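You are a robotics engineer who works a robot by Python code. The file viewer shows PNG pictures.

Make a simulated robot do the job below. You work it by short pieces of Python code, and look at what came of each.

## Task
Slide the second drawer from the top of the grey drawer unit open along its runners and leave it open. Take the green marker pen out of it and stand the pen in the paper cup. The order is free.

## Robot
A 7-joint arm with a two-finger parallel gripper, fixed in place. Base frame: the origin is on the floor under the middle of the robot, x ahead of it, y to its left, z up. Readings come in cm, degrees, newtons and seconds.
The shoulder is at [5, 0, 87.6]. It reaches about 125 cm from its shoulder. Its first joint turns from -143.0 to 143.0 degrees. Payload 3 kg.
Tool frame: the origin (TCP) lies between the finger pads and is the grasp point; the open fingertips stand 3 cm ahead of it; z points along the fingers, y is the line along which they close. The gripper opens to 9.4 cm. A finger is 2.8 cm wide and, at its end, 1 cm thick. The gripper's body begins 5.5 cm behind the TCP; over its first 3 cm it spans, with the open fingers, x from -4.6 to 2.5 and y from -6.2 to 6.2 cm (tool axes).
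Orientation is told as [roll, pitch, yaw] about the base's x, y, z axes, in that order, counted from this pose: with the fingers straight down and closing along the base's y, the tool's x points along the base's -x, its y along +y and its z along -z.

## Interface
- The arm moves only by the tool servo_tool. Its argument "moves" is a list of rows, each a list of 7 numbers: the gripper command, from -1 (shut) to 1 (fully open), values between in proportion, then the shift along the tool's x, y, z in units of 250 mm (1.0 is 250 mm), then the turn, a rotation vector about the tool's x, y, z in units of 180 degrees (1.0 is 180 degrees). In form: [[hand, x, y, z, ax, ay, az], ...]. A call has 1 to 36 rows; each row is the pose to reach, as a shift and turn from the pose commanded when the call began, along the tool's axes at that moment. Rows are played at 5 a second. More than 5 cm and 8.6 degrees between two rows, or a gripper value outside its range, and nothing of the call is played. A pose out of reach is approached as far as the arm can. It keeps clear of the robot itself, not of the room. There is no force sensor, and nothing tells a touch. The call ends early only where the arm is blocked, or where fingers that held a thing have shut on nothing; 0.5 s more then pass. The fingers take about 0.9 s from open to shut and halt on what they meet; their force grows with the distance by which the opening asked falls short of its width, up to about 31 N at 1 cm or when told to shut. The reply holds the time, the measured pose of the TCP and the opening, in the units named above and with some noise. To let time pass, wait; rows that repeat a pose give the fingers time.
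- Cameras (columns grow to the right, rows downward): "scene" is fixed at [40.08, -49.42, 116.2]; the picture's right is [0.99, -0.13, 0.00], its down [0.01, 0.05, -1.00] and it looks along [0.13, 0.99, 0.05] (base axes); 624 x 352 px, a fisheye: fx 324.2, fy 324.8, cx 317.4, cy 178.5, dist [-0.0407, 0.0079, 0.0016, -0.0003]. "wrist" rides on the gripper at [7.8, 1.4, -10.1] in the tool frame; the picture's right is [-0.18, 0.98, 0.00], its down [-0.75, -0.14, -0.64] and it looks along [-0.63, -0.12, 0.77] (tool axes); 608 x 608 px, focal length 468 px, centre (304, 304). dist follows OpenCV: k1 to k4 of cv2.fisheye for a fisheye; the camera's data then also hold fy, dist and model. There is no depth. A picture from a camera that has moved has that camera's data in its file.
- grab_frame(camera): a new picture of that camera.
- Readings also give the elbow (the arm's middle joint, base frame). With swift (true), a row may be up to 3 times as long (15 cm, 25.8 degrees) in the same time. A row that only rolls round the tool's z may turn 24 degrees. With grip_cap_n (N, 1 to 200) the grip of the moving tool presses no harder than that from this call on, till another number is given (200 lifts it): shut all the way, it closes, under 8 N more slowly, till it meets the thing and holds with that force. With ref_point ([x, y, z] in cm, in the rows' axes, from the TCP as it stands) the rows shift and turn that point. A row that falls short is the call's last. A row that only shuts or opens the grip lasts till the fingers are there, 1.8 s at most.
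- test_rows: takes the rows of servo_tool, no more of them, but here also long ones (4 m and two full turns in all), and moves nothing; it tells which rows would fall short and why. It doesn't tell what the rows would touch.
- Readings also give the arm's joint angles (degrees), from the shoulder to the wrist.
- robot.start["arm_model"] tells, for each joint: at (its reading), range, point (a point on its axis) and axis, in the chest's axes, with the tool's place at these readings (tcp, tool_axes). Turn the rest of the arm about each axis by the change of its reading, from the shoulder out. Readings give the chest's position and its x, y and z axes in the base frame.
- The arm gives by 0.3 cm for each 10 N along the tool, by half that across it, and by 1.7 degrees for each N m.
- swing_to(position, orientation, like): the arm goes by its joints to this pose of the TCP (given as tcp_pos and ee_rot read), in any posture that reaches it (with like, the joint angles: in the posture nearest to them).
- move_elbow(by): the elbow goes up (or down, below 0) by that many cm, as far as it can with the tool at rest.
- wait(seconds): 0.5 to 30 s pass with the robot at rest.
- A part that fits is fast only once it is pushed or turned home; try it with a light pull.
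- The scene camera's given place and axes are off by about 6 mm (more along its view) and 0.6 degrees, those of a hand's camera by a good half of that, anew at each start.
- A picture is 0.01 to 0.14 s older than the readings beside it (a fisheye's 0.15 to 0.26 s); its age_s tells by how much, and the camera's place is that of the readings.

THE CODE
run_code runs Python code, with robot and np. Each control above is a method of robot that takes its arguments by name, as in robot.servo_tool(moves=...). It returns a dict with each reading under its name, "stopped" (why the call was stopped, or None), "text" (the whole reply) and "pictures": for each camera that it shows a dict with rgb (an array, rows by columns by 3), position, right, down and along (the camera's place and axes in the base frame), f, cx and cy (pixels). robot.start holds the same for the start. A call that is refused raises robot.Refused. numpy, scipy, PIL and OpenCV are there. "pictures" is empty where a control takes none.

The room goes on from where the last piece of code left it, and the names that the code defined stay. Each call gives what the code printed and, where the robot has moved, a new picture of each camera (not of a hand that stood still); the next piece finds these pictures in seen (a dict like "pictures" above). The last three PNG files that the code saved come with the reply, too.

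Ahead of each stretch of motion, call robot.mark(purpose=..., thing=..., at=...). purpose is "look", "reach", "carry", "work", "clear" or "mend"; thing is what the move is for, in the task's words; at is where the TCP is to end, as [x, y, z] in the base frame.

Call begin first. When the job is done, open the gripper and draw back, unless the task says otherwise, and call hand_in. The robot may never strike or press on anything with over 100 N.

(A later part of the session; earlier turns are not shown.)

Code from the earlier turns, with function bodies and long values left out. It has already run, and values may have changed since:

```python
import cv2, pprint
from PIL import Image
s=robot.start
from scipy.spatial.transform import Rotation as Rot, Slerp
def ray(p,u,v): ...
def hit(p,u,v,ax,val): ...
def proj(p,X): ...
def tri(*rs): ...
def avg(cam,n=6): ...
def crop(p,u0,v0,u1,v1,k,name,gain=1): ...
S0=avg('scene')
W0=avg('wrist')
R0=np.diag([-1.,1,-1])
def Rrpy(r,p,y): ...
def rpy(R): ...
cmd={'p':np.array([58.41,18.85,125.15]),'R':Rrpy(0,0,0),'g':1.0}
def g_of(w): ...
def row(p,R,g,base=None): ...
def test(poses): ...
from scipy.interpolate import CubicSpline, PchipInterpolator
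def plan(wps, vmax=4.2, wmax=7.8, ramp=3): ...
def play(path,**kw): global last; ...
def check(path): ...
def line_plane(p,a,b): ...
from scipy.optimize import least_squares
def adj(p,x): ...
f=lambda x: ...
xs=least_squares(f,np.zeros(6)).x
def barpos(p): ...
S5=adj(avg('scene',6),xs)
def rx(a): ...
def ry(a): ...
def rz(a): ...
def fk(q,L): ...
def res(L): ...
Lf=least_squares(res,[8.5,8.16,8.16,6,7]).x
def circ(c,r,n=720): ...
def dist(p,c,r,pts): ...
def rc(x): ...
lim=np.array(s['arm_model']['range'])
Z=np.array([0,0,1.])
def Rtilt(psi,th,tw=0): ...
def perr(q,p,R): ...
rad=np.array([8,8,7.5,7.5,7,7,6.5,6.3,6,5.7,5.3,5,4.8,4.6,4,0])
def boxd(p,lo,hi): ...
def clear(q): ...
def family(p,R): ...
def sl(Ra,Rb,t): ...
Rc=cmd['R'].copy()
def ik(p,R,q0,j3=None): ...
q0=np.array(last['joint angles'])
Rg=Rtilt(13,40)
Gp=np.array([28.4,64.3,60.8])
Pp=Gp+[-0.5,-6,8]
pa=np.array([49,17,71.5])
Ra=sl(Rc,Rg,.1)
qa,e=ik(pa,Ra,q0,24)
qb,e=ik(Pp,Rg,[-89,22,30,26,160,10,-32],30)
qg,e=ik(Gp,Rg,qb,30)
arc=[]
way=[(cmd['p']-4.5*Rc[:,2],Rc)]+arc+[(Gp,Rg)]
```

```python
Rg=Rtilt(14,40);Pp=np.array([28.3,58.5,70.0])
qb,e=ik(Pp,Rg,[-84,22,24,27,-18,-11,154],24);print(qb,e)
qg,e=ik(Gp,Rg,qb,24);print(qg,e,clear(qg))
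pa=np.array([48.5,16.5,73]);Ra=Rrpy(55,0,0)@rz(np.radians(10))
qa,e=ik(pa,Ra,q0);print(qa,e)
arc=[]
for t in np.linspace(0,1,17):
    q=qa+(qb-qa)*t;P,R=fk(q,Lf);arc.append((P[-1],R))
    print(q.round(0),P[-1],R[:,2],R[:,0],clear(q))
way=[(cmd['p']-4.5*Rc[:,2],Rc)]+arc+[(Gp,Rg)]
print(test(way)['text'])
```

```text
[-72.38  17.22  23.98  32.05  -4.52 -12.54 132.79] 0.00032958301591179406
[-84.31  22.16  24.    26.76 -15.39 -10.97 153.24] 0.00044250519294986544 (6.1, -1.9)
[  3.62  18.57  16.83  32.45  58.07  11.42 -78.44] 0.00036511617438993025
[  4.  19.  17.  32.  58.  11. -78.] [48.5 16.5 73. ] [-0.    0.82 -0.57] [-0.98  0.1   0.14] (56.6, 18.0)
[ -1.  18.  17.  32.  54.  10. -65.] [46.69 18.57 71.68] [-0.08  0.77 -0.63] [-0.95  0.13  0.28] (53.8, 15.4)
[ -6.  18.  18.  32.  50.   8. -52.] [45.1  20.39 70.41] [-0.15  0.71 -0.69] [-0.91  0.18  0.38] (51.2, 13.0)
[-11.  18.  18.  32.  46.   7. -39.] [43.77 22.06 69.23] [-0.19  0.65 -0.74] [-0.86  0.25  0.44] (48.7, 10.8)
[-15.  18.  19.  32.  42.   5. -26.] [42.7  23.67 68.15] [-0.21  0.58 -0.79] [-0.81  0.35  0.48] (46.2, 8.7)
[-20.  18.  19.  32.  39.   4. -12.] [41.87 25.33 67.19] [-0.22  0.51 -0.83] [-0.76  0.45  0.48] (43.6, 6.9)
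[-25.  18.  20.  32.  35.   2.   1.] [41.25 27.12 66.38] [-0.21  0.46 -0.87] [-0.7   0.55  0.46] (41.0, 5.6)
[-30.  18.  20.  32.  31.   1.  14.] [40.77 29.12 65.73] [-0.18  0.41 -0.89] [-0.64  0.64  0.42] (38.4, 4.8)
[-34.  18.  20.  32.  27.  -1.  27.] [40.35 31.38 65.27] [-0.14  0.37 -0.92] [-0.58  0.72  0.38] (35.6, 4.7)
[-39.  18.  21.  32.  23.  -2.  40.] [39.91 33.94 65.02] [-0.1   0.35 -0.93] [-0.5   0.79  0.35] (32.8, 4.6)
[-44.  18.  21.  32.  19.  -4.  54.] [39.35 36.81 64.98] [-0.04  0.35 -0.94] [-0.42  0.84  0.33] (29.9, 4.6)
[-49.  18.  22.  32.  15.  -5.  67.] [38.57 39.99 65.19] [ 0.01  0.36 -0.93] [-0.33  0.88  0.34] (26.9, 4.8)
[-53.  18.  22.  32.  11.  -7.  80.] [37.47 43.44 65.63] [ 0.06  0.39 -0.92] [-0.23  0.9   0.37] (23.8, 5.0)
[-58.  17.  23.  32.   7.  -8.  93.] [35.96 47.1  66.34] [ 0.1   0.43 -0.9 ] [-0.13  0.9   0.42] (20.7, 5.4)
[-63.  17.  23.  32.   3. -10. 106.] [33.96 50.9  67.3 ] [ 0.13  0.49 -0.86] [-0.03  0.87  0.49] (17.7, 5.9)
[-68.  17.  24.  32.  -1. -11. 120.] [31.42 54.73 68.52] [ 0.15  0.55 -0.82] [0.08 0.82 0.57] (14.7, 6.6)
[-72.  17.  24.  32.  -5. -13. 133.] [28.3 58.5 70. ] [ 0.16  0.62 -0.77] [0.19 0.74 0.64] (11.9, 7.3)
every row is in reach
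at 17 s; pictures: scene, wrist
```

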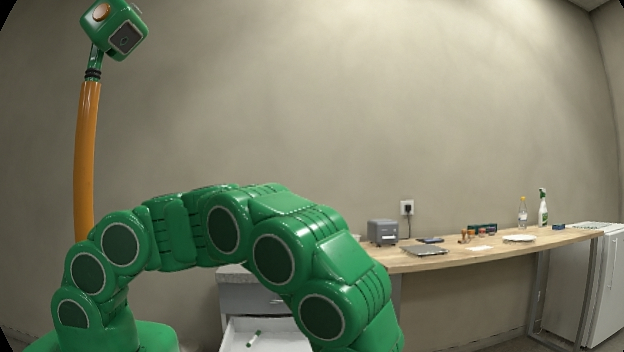

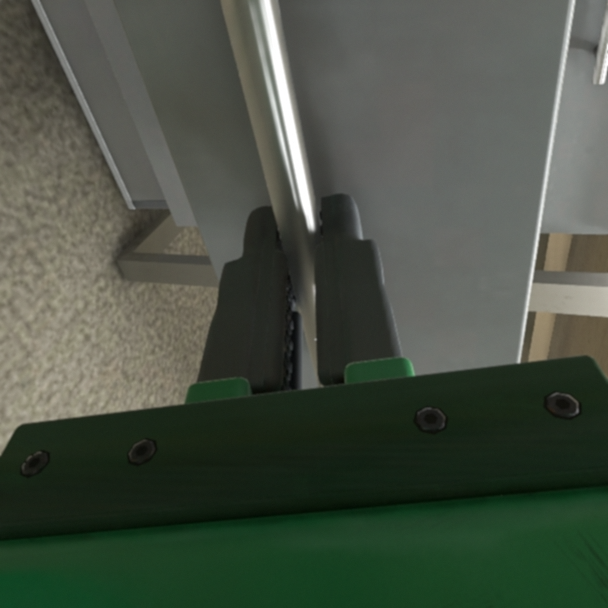

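```python
def guided(pts,qa,qb,n):
    pts=np.array(pts,float);d=np.r_[0,np.cumsum(np.linalg.norm(np.diff(pts,axis=0),axis=1))];f=CubicSpline(d/d[-1],pts)
    out=[]
    for t in np.linspace(0,1,n):
        q=qa+(qb-qa)*t
        def mk(x):
            y=q.copy();y[[0,1,3]]=x;return y
        x=least_squares(lambda x:fk(mk(x),Lf)[0][-1]-f(t),q[[0,1,3]]).x
        P,R=fk(mk(x),Lf);out.append((P[-1],R,mk(x)))
    return out
# hand outline points (tool frame) for clearance checks
def handpts(w):
    o=[]
    for sy in(-1,1):
        for x in(-1.4,0,1.4):
            for z in np.arange(-5.5,3.01,.5):
                for t in (0,1.0 if z>0 else 1.5): o.append([x,sy*(w/2+t),z])
    for x in(-2.5,0,2.5):
        for y in np.linspace(-4.6,4.6,7):
            for z in np.arange(-11.5,-5.4,1): o.append([x,y,z])
    for y in(-2,0,2):
        for z in(-5.5,-7.5,-9.5): o.append([-4.6,y,z])
    for y in (0,2.8):
        for x,z in((9.8,-11),(8,-9.2),(8,-13),(6.4,-11)): o.append([x,y,z])
    return np.array(o)
boxes=dict(front=([17.5,24,55],[78,26,69.2]),bar=([37.5,19.4,61.9],[57.8,20.6,63.1]),lwall=([20,25,56],[21.5,78,65.2]),topdrawer=([17.5,69,69],[78,127,83]),counter=([17.5,66,82.6],[78,127,86.6]),h1=([37.5,64.4,75.5],[57.8,69,76.8]),floor=([20,25,55],[75,78,57.3]))
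def handclear(path):
    o={}
    for p,R,g in path:
        X=p+handpts((g+1)*4.7)@R.T
        for k,b in boxes.items(): o[k]=round(min(o.get(k,99),float(boxd(X,*b).min())),1)
    return o
P1=np.array([30.5,52,71.0]);Rg=Rtilt(14,40)
qb,e=ik(P1,Rg,[-72,17,24,32,-4,-12,133],18);print(qb,e)
pa=np.array([48.3,16.8,72]);Ra=Rrpy(57,0,0)@rz(np.radians(10))
qa,e=ik(pa,Ra,q0);print(qa,e)
gd=guided([pa,[46,25,77],[39.5,39,76.3],P1],qa,qb,13)
for p,R,q in gd: print(p,R[:,2],q.round(0))
go=g_of(3.8)
wps=[(cmd['p']-3.6*Rc[:,2],Rc,go),(cmd['p']+[0,-4.2,4],Rrpy(66,0,0)@rz(np.radians(2)),go)]+[(p,R,go) for p,R,q in gd[:-1]]+[(P1,Rg,go)]
g_keep=cmd['g'];cmd['g']=go
path=[(cmd['p'].copy(),Rc,go)]+plan(wps,vmax=3.8,wmax=7.8);cmd['g']=g_keep
check(path);print(handclear(path))
for p,R,g in path[:9]: print(p,handclear([(p,R,g)])['bar'],handclear([(p,R,g)])['front'])
way=[(p,R) for p,R,g in path]+[(Gp+[0,-1,3.5],Rg),(Gp,Rg)]
print(test(way)['text'])
up=[(Gp+[0,-5,3],Rg),(Gp+[1,-13,10],Rg),([35,48,85],Rtilt(14,40,-15)),([45,52,104],Rtilt(22,45,-70)),([58,64,114],Rtilt(32,50,-140)),([69,77,114],Rtilt(40,50,-180)),([69,77,101],Rtilt(40,50,-180))]
print('   ',test(way+up)['text'])
```

```text
[-59.81  16.53  18.02  34.97 -10.93 -14.36 139.11] 0.0002884406003290756
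[  3.32  19.41  17.71  32.16  57.4   11.92 -80.03] 0.0003426514687853269
[48.3 16.8 72. ] [ 0.    0.84 -0.54] [  3.  19.  18.  32.  57.  12. -80.]
[47.69 19.56 74.41] [-0.07  0.77 -0.63] [ -2.  17.  18.  33.  52.  10. -62.]
[46.85 22.49 76.1 ] [-0.11  0.69 -0.72] [ -9.  15.  18.  33.  46.   8. -44.]
[45.8  25.55 77.14] [-0.11  0.61 -0.79] [-15.  14.  18.  33.  40.   5. -25.]
[44.55 28.71 77.62] [-0.1   0.54 -0.84] [-22.  13.  18.  34.  35.   3.  -7.]
[43.14 31.9  77.62] [-0.06  0.48 -0.87] [-28.  13.  18.  34.  29.   1.  11.]
[41.59 35.1  77.22] [-0.02  0.45 -0.89] [-34.  12.  18.  34.  23.  -1.  30.]
[39.91 38.26 76.51] [ 0.03  0.44 -0.9 ] [-40.  13.  18.  34.  18.  -3.  48.]
[38.14 41.34 75.55] [ 0.08  0.44 -0.89] [-45.  13.  18.  35.  12.  -6.  66.]
[36.28 44.3  74.44] [ 0.11  0.47 -0.87] [-50.  14.  18.  35.   6.  -8.  84.]
[34.38 47.09 73.26] [ 0.14  0.51 -0.85] [-54.  15.  18.  35.   0. -10. 103.]
[32.44 49.67 72.09] [ 0.15  0.57 -0.81] [-57.  15.  18.  35.  -5. -12. 121.]
[30.5 52.  71. ] [ 0.16  0.62 -0.77] [-60.  17.  18.  35. -11. -14. 139.]
21 every row is in reach
{'front': 1.1, 'bar': 0.9, 'lwall': 6.9, 'topdrawer': 13.4, 'counter': 13.6, 'h1': 12.3, 'floor': 4.4}
[47.68 19.13 62.87] 1.1 1.1
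[47.68 17.89 62.99] 0.9 2.3
[47.68 15.71 64.09] 1.6 4.5
[47.71 14.98 67.62] 2.9 5.0
[48.22 16.22 71.02] 4.3 4.6
[48.06 18.15 73.4 ] 6.0 4.4
[47.41 20.63 75.12] 7.6 3.4
[46.6  23.27 76.42] 9.2 3.0
[45.57 26.16 77.27] 10.9 3.8
every row is in reach
    every row is in reach
at 17 s; pictures: scene, wrist
```

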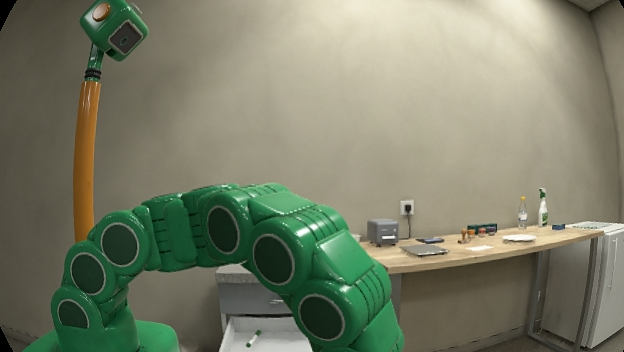

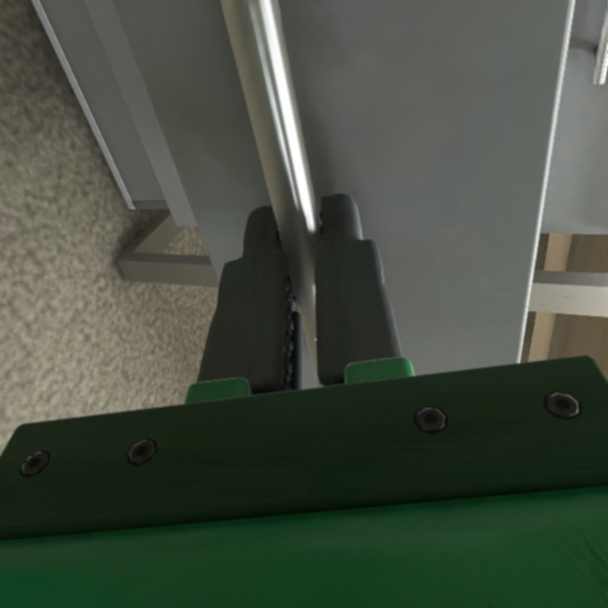

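```python
pb=cmd['p']-4.0*Rc[:,2]
robot.mark(purpose='clear',thing='handle of the second drawer',at=list(pb))
p0=cmd['p'].copy();cmd['g']=go
r=play([(p0,Rc,go)]+plan([(pb,Rc,go)],vmax=2.5,ramp=1))
path=plan(wps[1:],vmax=3.8,wmax=7.8);print(handclear(path))
if not r['stopped'] and check(path):
    robot.mark(purpose='reach',thing='green marker pen',at=list(Gp))
    play(path)
    W6=avg('wrist',5);S6=adj(avg('scene',5),xs)
    crop(W6,0,0,608,450,2,'a.png');crop(S6,160,230,420,352,6,'b.png',1.2)
```

```text
time_s: 17.9
tcp_pos: [47.53, 15.39, 64.31]
ee_rot: [70.6, 0.1, 0.0]
gripper_width: 3.79
joint angles: [0.5, 25.7, 22.1, 28.0, 48.6, 18.5, -93.6]
elbow: [48.74, -18.15, 97.14]
joints allow a turn about the tool's z of: [270.0, -90.0]

stopped: None rows 3
cmd [47.68 15.36 64.2 ] [70.6  0.   0. ] err [-0.15  0.03  0.11] [0.  0.1 0. ]
{'front': 3.0, 'bar': 2.2, 'lwall': 6.9, 'topdrawer': 13.4, 'counter': 13.6, 'h1': 12.3, 'floor': 9.3}
19 every row is in reach
time_s: 22.8
tcp_pos: [30.28, 52.0, 71.1]
ee_rot: [-0.3, 39.8, -103.9]
gripper_width: 3.79
joint angles: [-61.4, 16.6, 36.3, 35.2, -2.4, -13.7, 97.9]
elbow: [38.85, 21.02, 107.86]
joints allow a turn about the tool's z of: [70.0, -360.0]

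stopped: None rows 19
cmd [30.5 52.  71. ] [   0.   40. -104.] err [-0.22  0.    0.1 ] [-0.14  0.27  0.29]
at 23 s; pictures: scene, wrist, a.png, b.png
```

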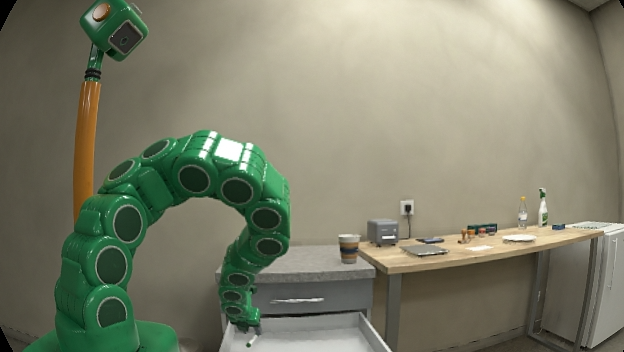

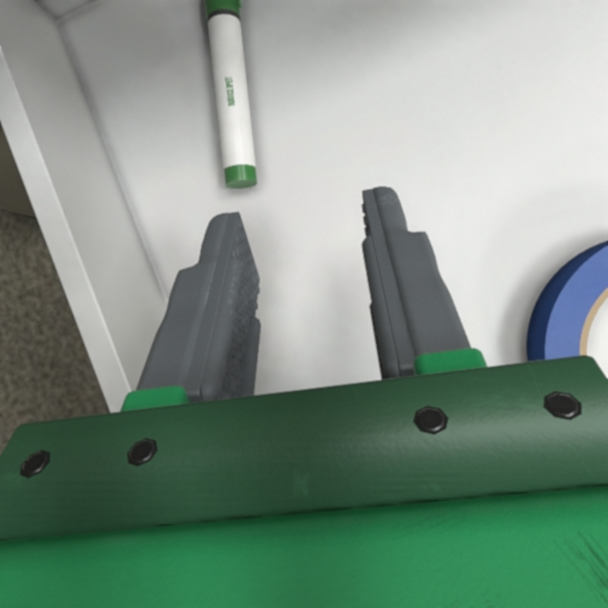

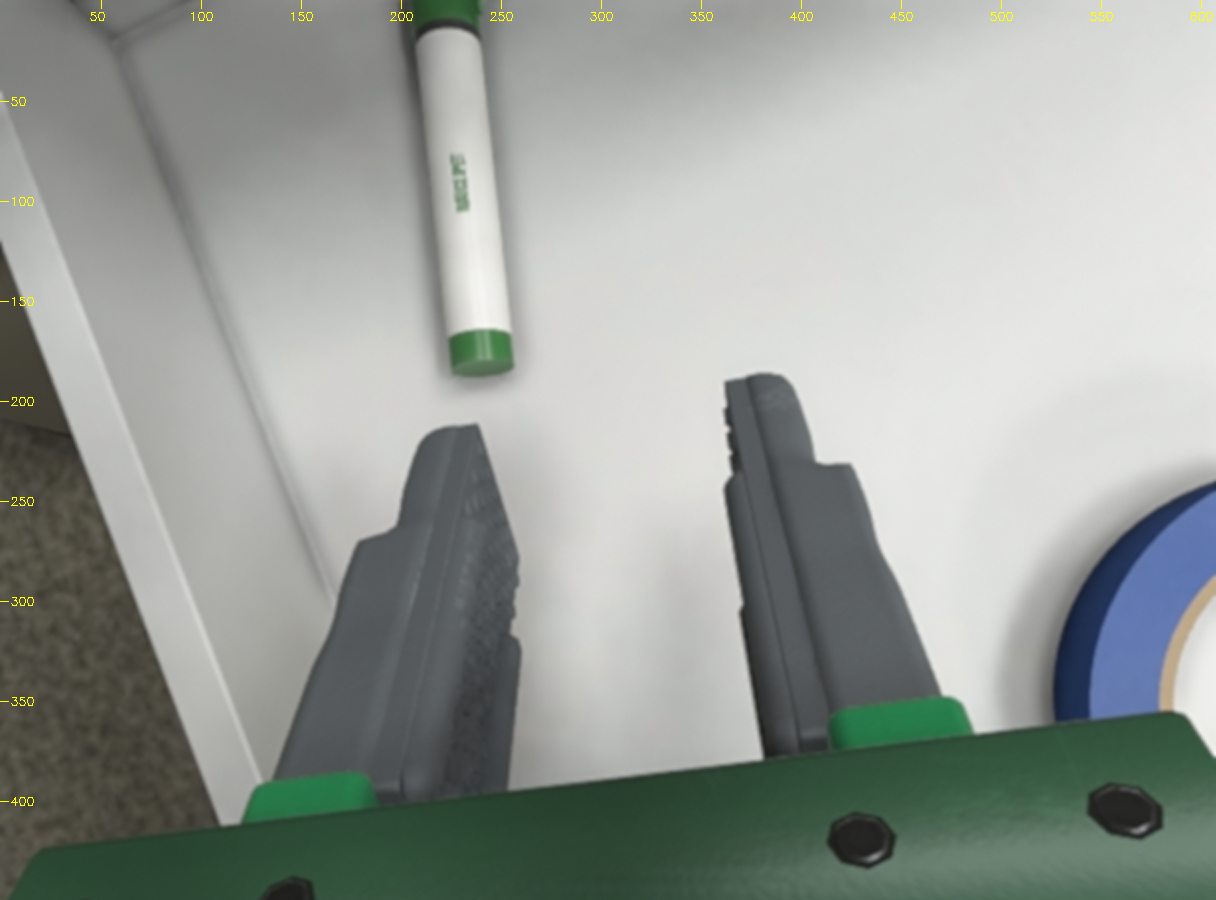

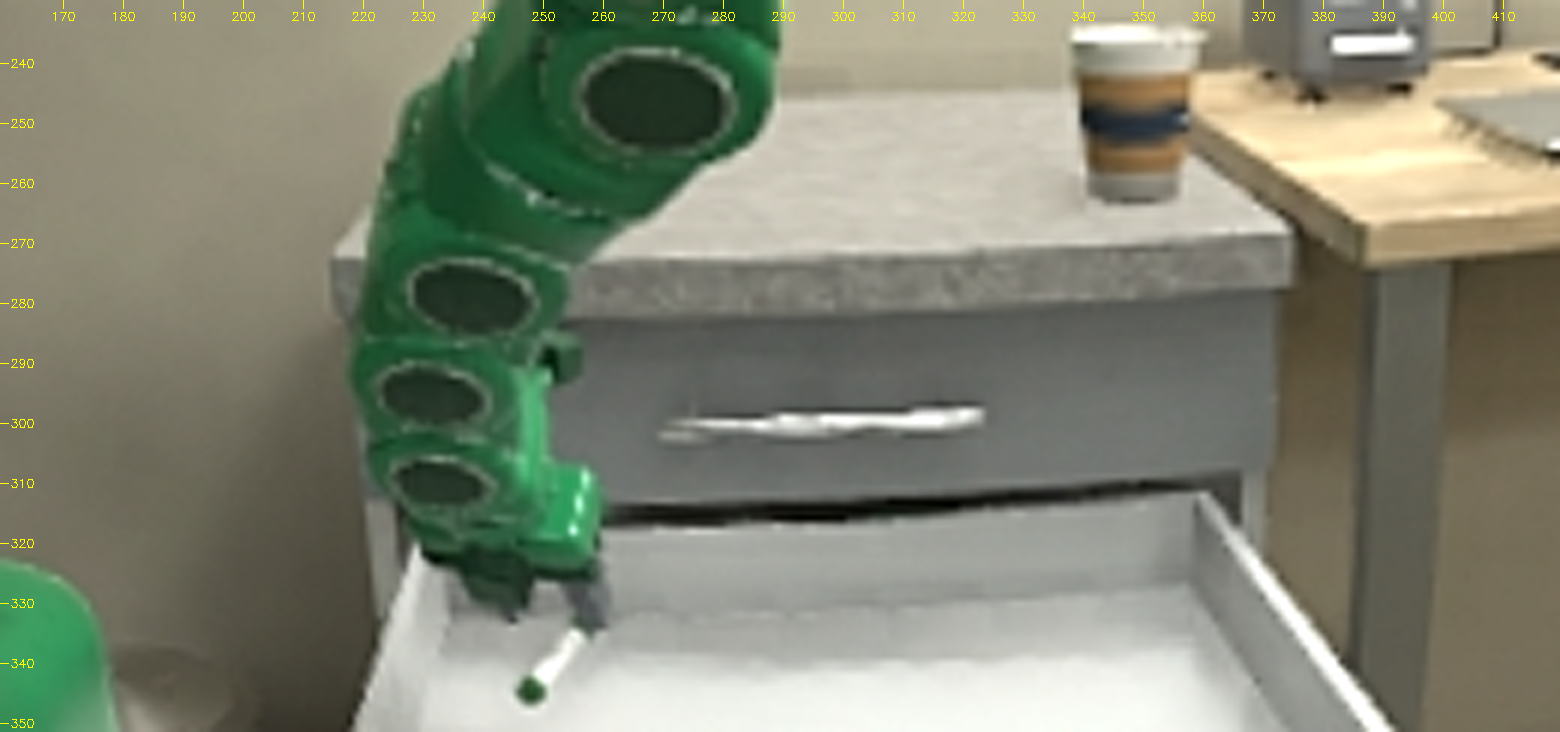

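```python
print('end',tri(ray(W6,240.8,183),ray(S6,247.8,344.8)))
print('corner',tri(ray(W6,57,20),ray(S5,234,332.3)))
for z in (58,58.5,59):
    a=hit(W6,240.8,183,2,z);b=hit(W6,223.7,21,2,z);print(z,a,b,np.linalg.norm(b-a),np.degrees(np.arctan2(b[0]-a[0],b[1]-a[1])),'dia',np.linalg.norm(hit(W6,224.3,175,2,z)-hit(W6,256,172,2,z)))
print('wall foot',hit(W6,57,20,2,57.4),hit(W6,165,297,2,57.4),'wall top',hit(W6,0,47,2,65),hit(W6,130,388,2,65))
print('blue',hit(W6,527,340,2,57.4))
crop(W6,170,0,300,200,6,'a.png')
print(test([(Gp+[0,-2,3.5],Rg),(Gp,Rg)])['text'])
```

```text
end (array([28.29, 59.03, 60.11]), [0.16353170631443653, 0.16353170631445474])
corner (array([21.86, 71.82, 59.45]), [0.03488442654301083, 0.03488442654300857])
58 [27.81 59.74 58.  ] [30.32 68.57 58.  ] 9.17838229392057 15.836236269523022 dia 1.8299253738597647
58.5 [27.88 59.57 58.5 ] [30.34 68.23 58.5 ] 9.00043769729552 15.836236269523006 dia 1.7944479528853592
59 [27.96 59.4  59.  ] [30.37 67.89 59.  ] 8.822493100670457 15.836236269523011 dia 1.7589705319109512
wall foot [21.   73.57 57.4 ] [21.02 55.56 57.4 ] wall top [21.2  67.21 65.  ] [21.18 51.3  65.  ]
blue [38.99 45.83 57.4 ]
every row is in reach
at 23 s; pictures: scene, wrist, a.png
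```

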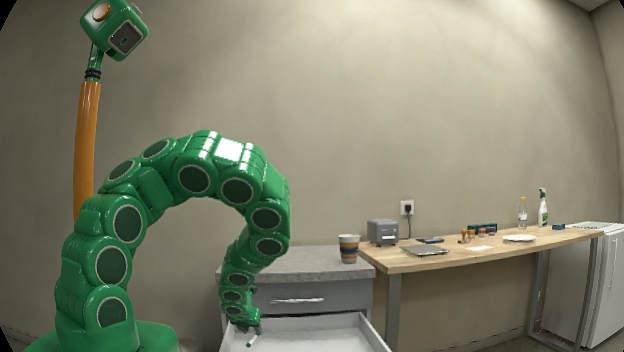

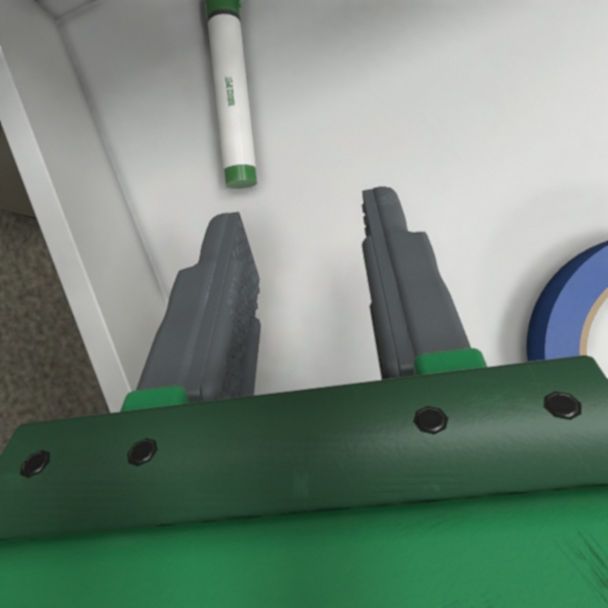

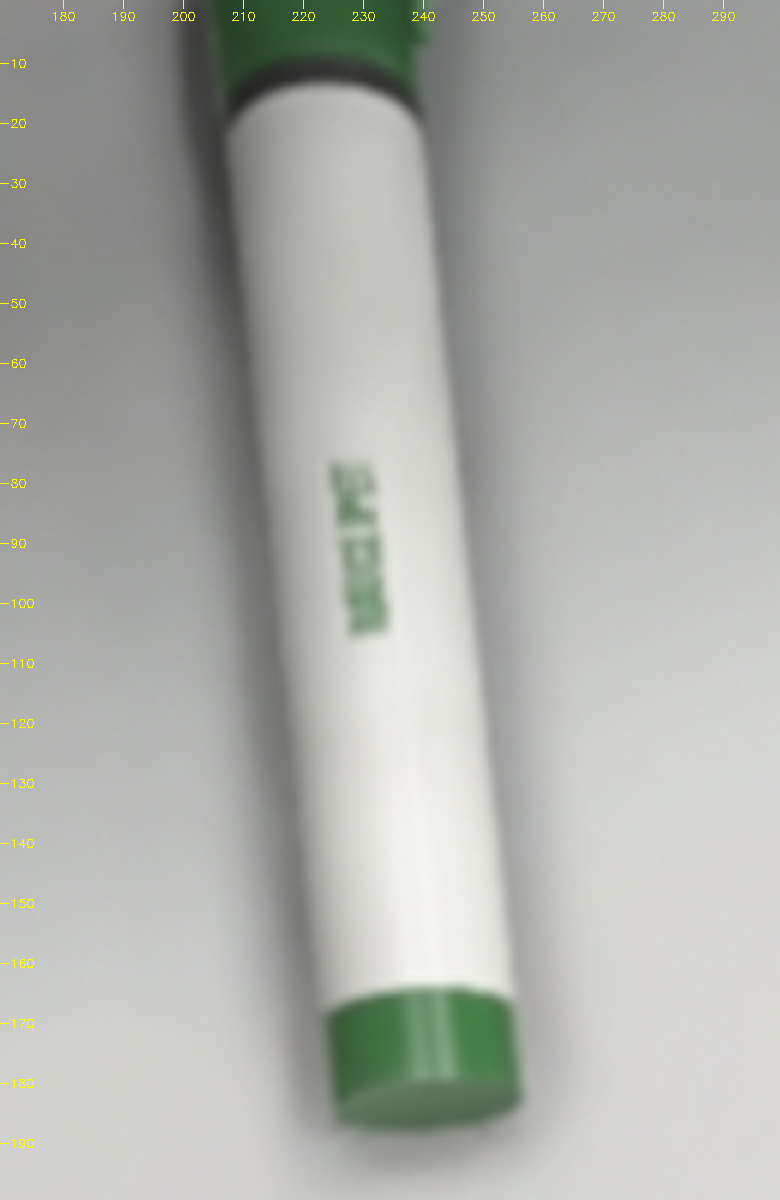

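```python
Rg=Rtilt(15.6,40);P2=np.array([28.65,60.3,65.8])
path=plan([(P2+[0.2,-1.8,1.8],Rg,go),(P2,Rg,go)],vmax=2.8,ramp=2);print(handclear(path))
robot.mark(purpose='reach',thing='green marker pen',at=[28.6,60.5,62.6])
if check(path):
    play(path)
    W7=avg('wrist',6);S7=adj(avg('scene',5),xs)
    crop(W7,170,0,440,400,3,'a.png');crop(S7,160,230,420,352,6,'b.png',1.2)
```

```text
{'front': 18.3, 'bar': 26.8, 'lwall': 3.4, 'topdrawer': 6.8, 'counter': 5.7, 'h1': 7.8, 'floor': 5.3}
5 every row is in reach
time_s: 24.2
tcp_pos: [28.48, 60.14, 66.09]
ee_rot: [0.0, 39.8, -105.5]
gripper_width: 3.79
joint angles: [-79.5, 18.8, 30.0, 30.0, -6.5, -12.0, 129.4]
elbow: [32.27, 34.68, 107.76]
joints allow a turn about the tool's z of: [50.0, -360.0]

stopped: None rows 5
cmd [28.65 60.3  65.8 ] [   0.    40.  -105.6] err [-0.17 -0.16  0.29] [-0.19  0.05  0.1 ]
at 24 s; pictures: scene, wrist, a.png, b.png
```

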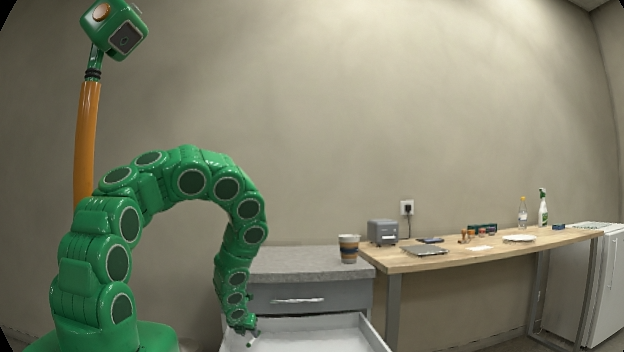

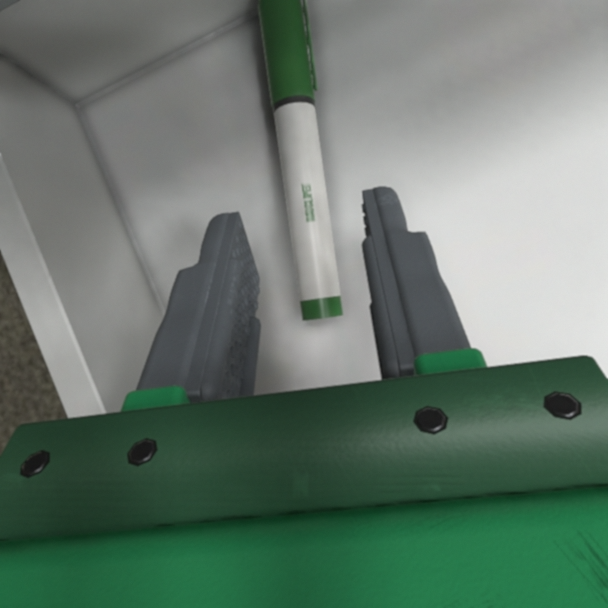

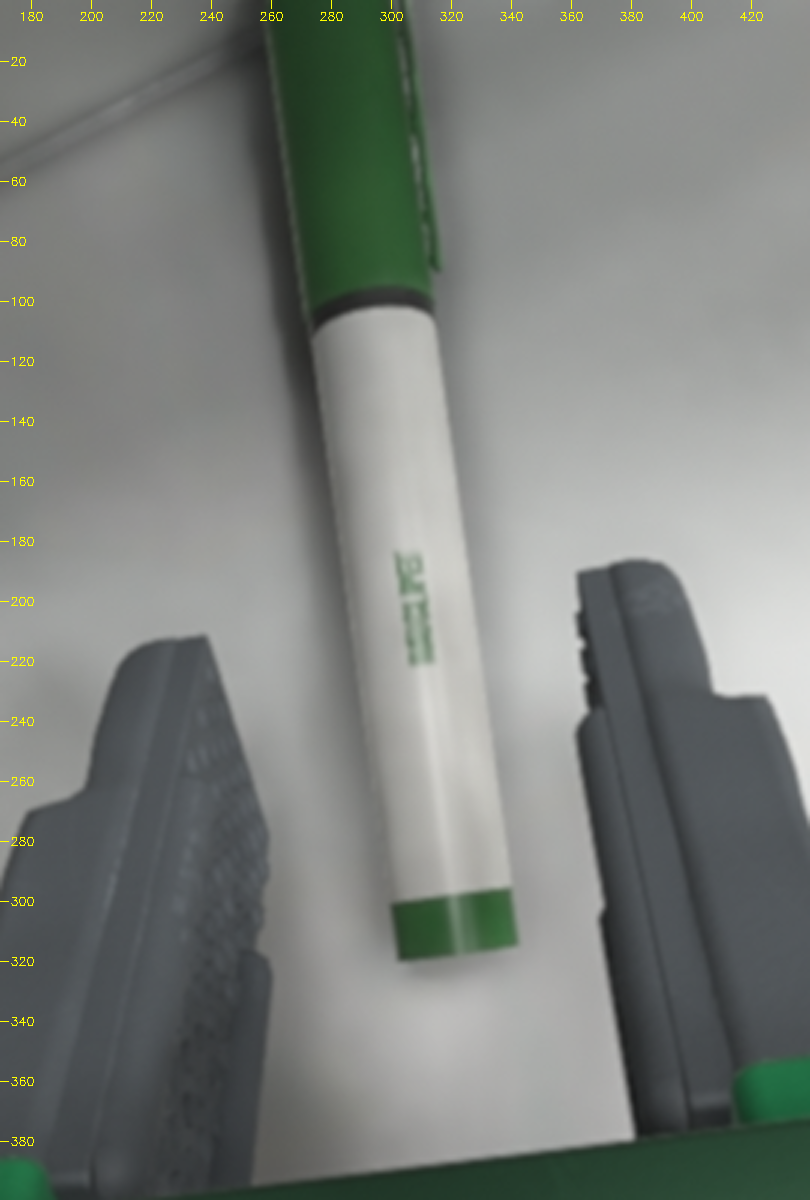

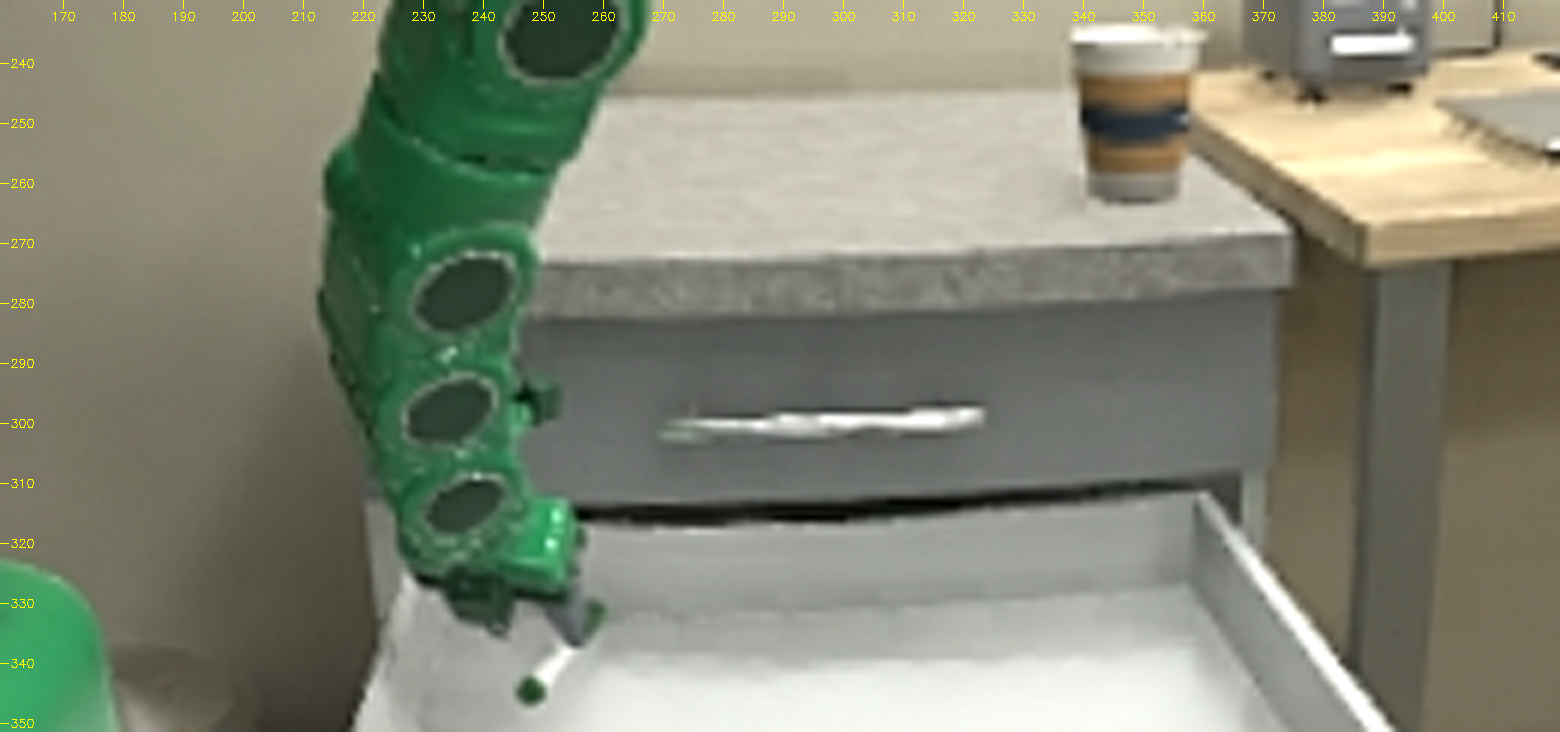

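```python
pr=dict(end=((240.9,183.5),(322,317.2)),band=((223.5,20.5),(294.3,108)),txt1=((228,76.3),(305.3,183.7)),txt2=((231,105.3),(309.8,221)),corner=((57,20),(76,104)))
T={}
for n,(a,b) in pr.items():
    T[n],e=tri(ray(W6,*a),ray(W7,*b));print(n,T[n],e)
zp=T['end'][2]
print('dia',np.linalg.norm(hit(W7,300.7,310,2,zp)-hit(W7,341,305,2,zp)),np.linalg.norm(hit(W6,224.3,176,2,zp)-hit(W6,256,173,2,zp)))
a=hit(W7,322,317.2,2,zp);b=hit(W7,294.3,108,2,zp);print(a,b,np.degrees(np.arctan2(b[0]-a[0],b[1]-a[1])),'top of picture',np.linalg.norm(hit(W7,280,0,2,zp)-a))
print('back wall',hit(W7,76,104,2,zp-.9),hit(W7,250,15,2,zp-.9))
print('wall top',[ (hit(W6,130,388,2,z)[0].round(2),hit(W7,105,411,2,z)[0].round(2)) for z in(65,66,67,68)],hit(W7,160,310,2,zp-.9))
Rm=Rrpy(*last['ee_rot']);pm=np.array(last['tcp_pos'])
print(W7['position']-Rm@[7.8,1.4,-10.1],W6['position']-Rtilt(14,40)@[7.8,1.4,-10.1])
# finger corners in the tool frame as the camera sees them
for uv,sy in (((238.3,211.5),-1),((259,277),-1),((362,190),1)):
    o,d=ray(W7,*uv);o=Rm.T@(o-pm);d=Rm.T@d;print(o+d*(3-o[2])/d[2])
```

```text
end [28.05 59.33 59.16] [0.06992105741840852, 0.0699210574184029]
band [30.47 67.83 59.21] [0.10636457780511466, 0.10636457780510979]
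txt1 [29.64 64.54 59.93] [0.0944789794161855, 0.09447897941617094]
txt2 [29.2  63.1  59.86] [0.08561751970861795, 0.08561751970861425]
corner [20.89 73.88 57.01] [0.047949498357876416, 0.04794949835788504]
dia 1.7122034610921628 1.7476515057476072
[28.12 59.35 59.16] [30.58 67.89 59.16] 16.060219147575665 top of picture 13.502161311590866
back wall [21.46 73.04 58.26] [30.48 72.94 58.26]
wall top [(np.float64(21.18), np.float64(21.21)), (np.float64(21.74), np.float64(21.84)), (np.float64(22.29), np.float64(22.46)), (np.float64(22.85), np.float64(23.09))] [21.33 62.6  58.26]
[28.66 60.22 66.04] [30.38 52.   71.04]
[ 1.25 -1.79  3.  ]
[-1.32 -1.77  3.  ]
[1.27 2.06 3.  ]
at 24 s; pictures: none, as the robot has not moved
```

```python
Rg=Rtilt(16,40);ug=np.array([np.sin(np.radians(16)),np.cos(np.radians(16)),0])
Gp=cmd['p']-0.36*Rg[:,1]+0.25*ug;Gp[2]=61.65
path=plan([(Gp,Rg,go)],vmax=1.6,ramp=2);print(Gp,handclear(path))
robot.mark(purpose='reach',thing='green marker pen',at=list(Gp))
if check(path):
    play(path)
    W8=avg('wrist',8);S8=adj(avg('scene',5),xs)
    crop(W8,170,0,440,400,3,'a.png')
    print(W8['position']-Rg@[7.8,1.4,-10.1]);print({k:proj(W8,v)[0] for k,v in T.items()})
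```

```text
[28.37 60.64 61.65] {'front': 24.3, 'bar': 31.2, 'lwall': 0.8, 'topdrawer': 7.2, 'counter': 5.9, 'h1': 7.5, 'floor': 1.2}
4 every row is in reach
time_s: 25.6
tcp_pos: [28.38, 60.58, 62.57]
ee_rot: [0.2, 39.8, -105.4]
gripper_width: 3.79
joint angles: [-82.4, 20.6, 29.9, 28.9, -12.1, -12.2, 137.0]
elbow: [31.74, 36.03, 105.19]
joints allow a turn about the tool's z of: [40.0, -360.0]

stopped: stopped in row 4: the arm was blocked; the commanded pose is now the measured one rows 4
cmd [28.37 60.64 61.65] [   0.   40. -106.] err [ 0.01 -0.06  0.92] [-0.23 -0.09  0.47]
[28.46 60.65 62.4 ]
{'end': array([320.72, 330.29]), 'band': array([286.43,  74.77]), 'txt1': array([299.71, 166.3 ]), 'txt2': array([305.4 , 212.24]), 'corner': array([28.73, 73.81])}
at 26 s; pictures: scene, wrist, a.png
```

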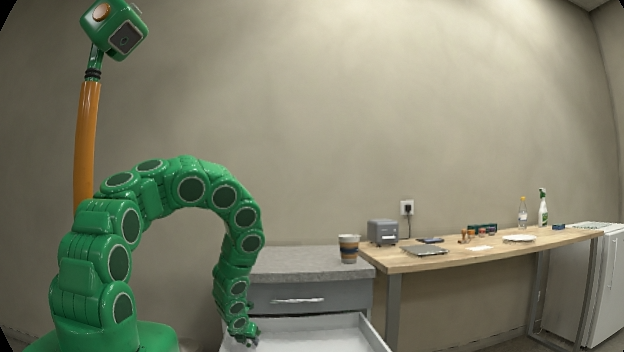

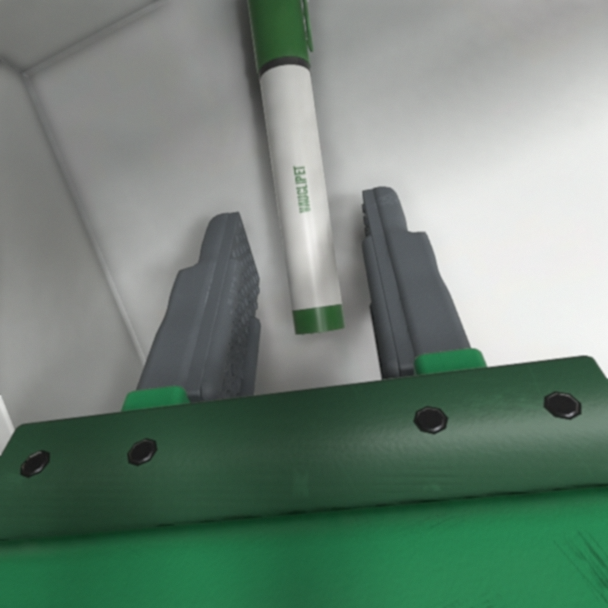

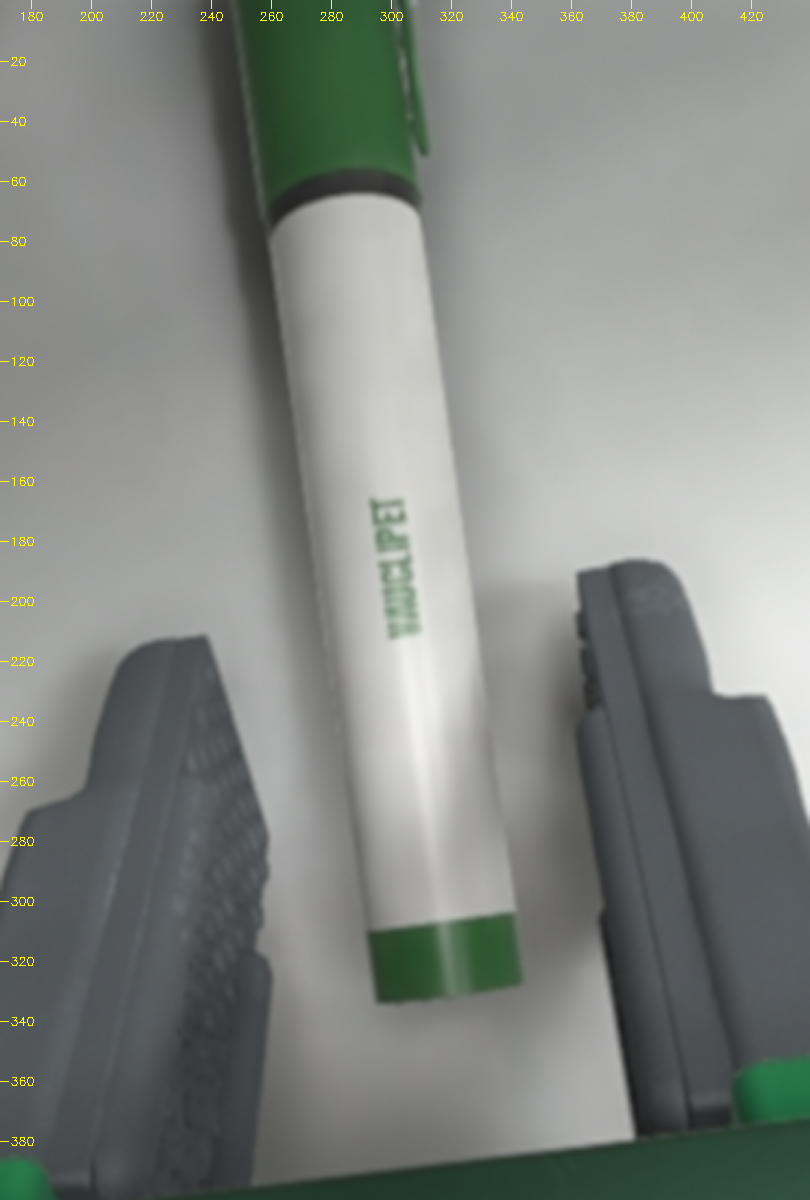

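```python
def pose_from(W):
    C=np.stack([W['right'],W['down'],W['along']],1);U,_,V=np.linalg.svd(C@Ct.T);R=U@V
    return W['position']-R@ct,R
w=s['pictures']['wrist'];Rs=Rrpy(*s['ee_rot'])
Ct=R0.T@np.stack([W0['right'],W0['down'],W0['along']],1);ct=np.array([7.8,1.4,-10.1]);print(Ct.round(4).tolist())
for W in(W0,W6,W7,W8): p,R=pose_from(W);print(p,rpy(R))
def over(S,W,u0,v0,u1,v1,k,name):
    p,R=pose_from(W)
    im=cv2.resize(np.clip(S['rgb'][v0:v1,u0:u1]*1.2,0,255).astype(np.uint8),None,fx=k,fy=k,interpolation=cv2.INTER_CUBIC)
    pts=[[sx*1.4,sy*y,3] for sx in(-1,1) for sy in(-1,1) for y in(1.9,2.9)]+[[-2.5,sy*4.4,z] for sy in(-1,1) for z in(-5.5,-11)]+[[-4.6,0,-5.5]]
    for i,x in enumerate(pts):
        u,v=proj(S,p+R@np.array(x))[0];cv2.circle(im,(int((u-u0+.5)*k),int((v-v0+.5)*k)),3,(255,0,0) if i<8 else (255,255,0),-1)
    u,v=proj(S,[28.12,59.35,59.16])[0];cv2.circle(im,(int((u-u0+.5)*k),int((v-v0+.5)*k)),3,(255,0,255),-1)
    return im
S8=adj(avg('scene',10),xs)
Image.fromarray(np.hstack([over(S,W,218,305,268,352,12,'') for S,W in((S6,W6),(S7,W7),(S8,W8))])).save('a.png')
print('top drawer lower edge',hit(S8,225,312.7,1,69),hit(S8,300,312.5,1,69),hit(S8,370,307.8,1,69))
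q=dict(W8);q['rgb']=np.clip((W8['rgb'].astype(float)-60)*1.8,0,255).astype(np.uint8);crop(q,150,160,460,400,4,'b.png')
print([robot.grab_frame(camera='wrist')['pictures']['wrist']['position'] for _ in range(5)])
```

```text
[[-0.1843, -0.7532, -0.6315], [0.9829, -0.1413, -0.1184], [0.0, -0.6425, 0.7662]]
[ 58.59  18.89 125.14] [-0.  0.  0.]
[30.33 51.98 71.04] [  -0.22   39.91 -103.87]
[28.65 60.25 66.04] [  -0.09   39.91 -105.52]
[28.46 60.62 62.4 ] [   0.11   39.93 -105.36]
top drawer lower edge [19.45 69.   69.36] [48.78 69.   69.21] [76.94 69.   68.99]
[array([29.66, 59.77, 75.15]), array([29.66, 59.77, 75.15]), array([29.66, 59.77, 75.15]), array([29.66, 59.77, 75.15]), array([29.66, 59.77, 75.15])]
at 26 s; pictures: a.png, b.png
```

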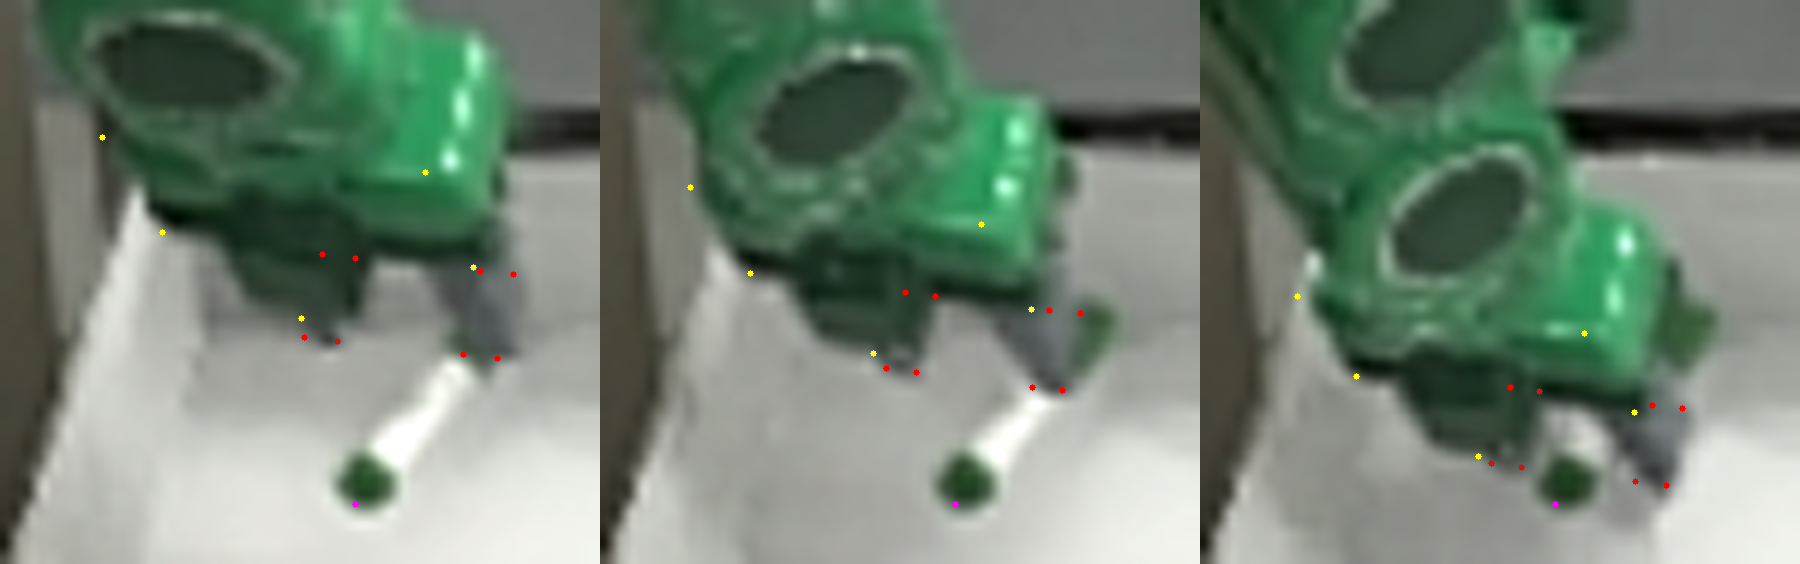

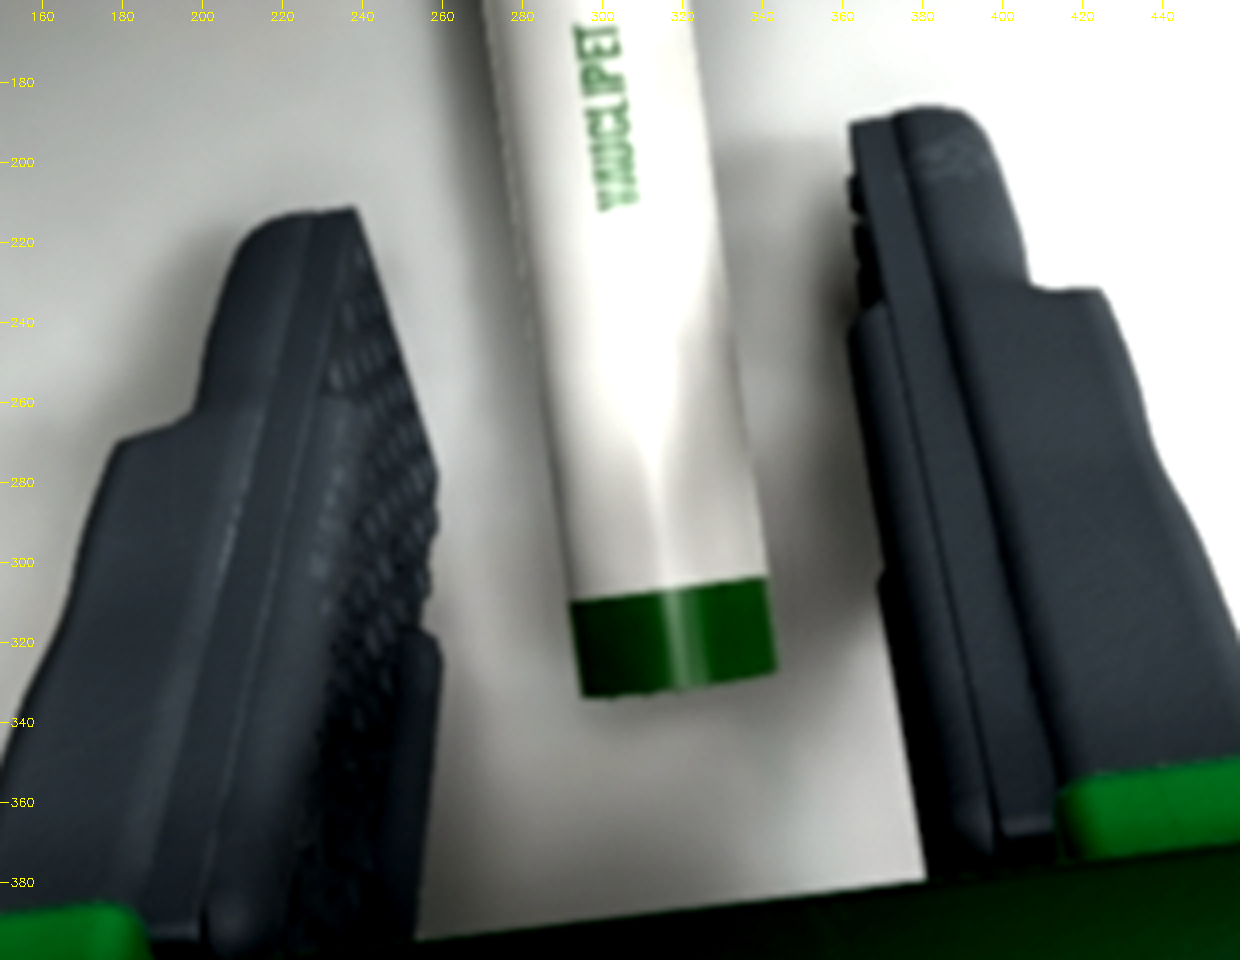

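```python
cmd['p']=np.array([28.42,60.6,62.48]);cmd['R']=Rrpy(0.15,39.87,-105.4);Rg=cmd['R'].copy()
Gp=cmd['p']+[0,0,0.13]-0.1*Rg[:,1]
robot.mark(purpose='reach',thing='green marker pen',at=list(Gp))
r=play([(Gp,Rg,g_of(3.0)),(Gp,Rg,-1)],grip_cap_n=30)
W9=avg('wrist',3)
if not r['stopped'] and 1.2<r['gripper_width']<2.0:
    robot.mark(purpose='carry',thing='green marker pen',at=[70,78,101])
    path=plan([(Gp+[-0.1,-1.0,1.8],Rg,-1),(Gp+[1.2,-7,6],Rg,-1)],vmax=2.6,ramp=2)
    if check(path): play(path)
W10=avg('wrist',3)
Image.fromarray(np.hstack([W9['rgb'][:400,150:450],W10['rgb'][:400,150:450]])).resize((1200,800)).save('a.png')
S10=adj(avg('scene',6),xs);crop(S10,200,270,320,352,10,'b.png',1.2)
```

```text
time_s: 26.3
tcp_pos: [28.29, 60.55, 62.5]
ee_rot: [0.1, 39.8, -105.4]
gripper_width: 1.57
joint angles: [-82.3, 20.5, 29.9, 29.0, -11.8, -12.2, 136.8]
elbow: [31.37, 36.57, 105.14]
joints allow a turn about the tool's z of: [40.0, -360.0]

stopped: None rows 2
cmd [28.32 60.63 62.61] [   0.15   39.87 -105.4 ] err [-0.03 -0.08 -0.11] [-0.06  0.06  0.03]
5 every row is in reach
time_s: 27.7
tcp_pos: [29.47, 53.57, 68.59]
ee_rot: [0.2, 39.8, -105.4]
gripper_width: 1.57
joint angles: [-64.8, 17.7, 24.6, 34.2, -8.6, -14.8, 129.2]
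elbow: [36.19, 29.57, 110.0]
joints allow a turn about the tool's z of: [60.0, -360.0]

stopped: None rows 5
cmd [29.52 53.63 68.61] [   0.15   39.87 -105.4 ] err [-0.05 -0.06 -0.02] [-0.08 -0.02 -0.03]
at 28 s; pictures: scene, wrist, a.png, b.png
```

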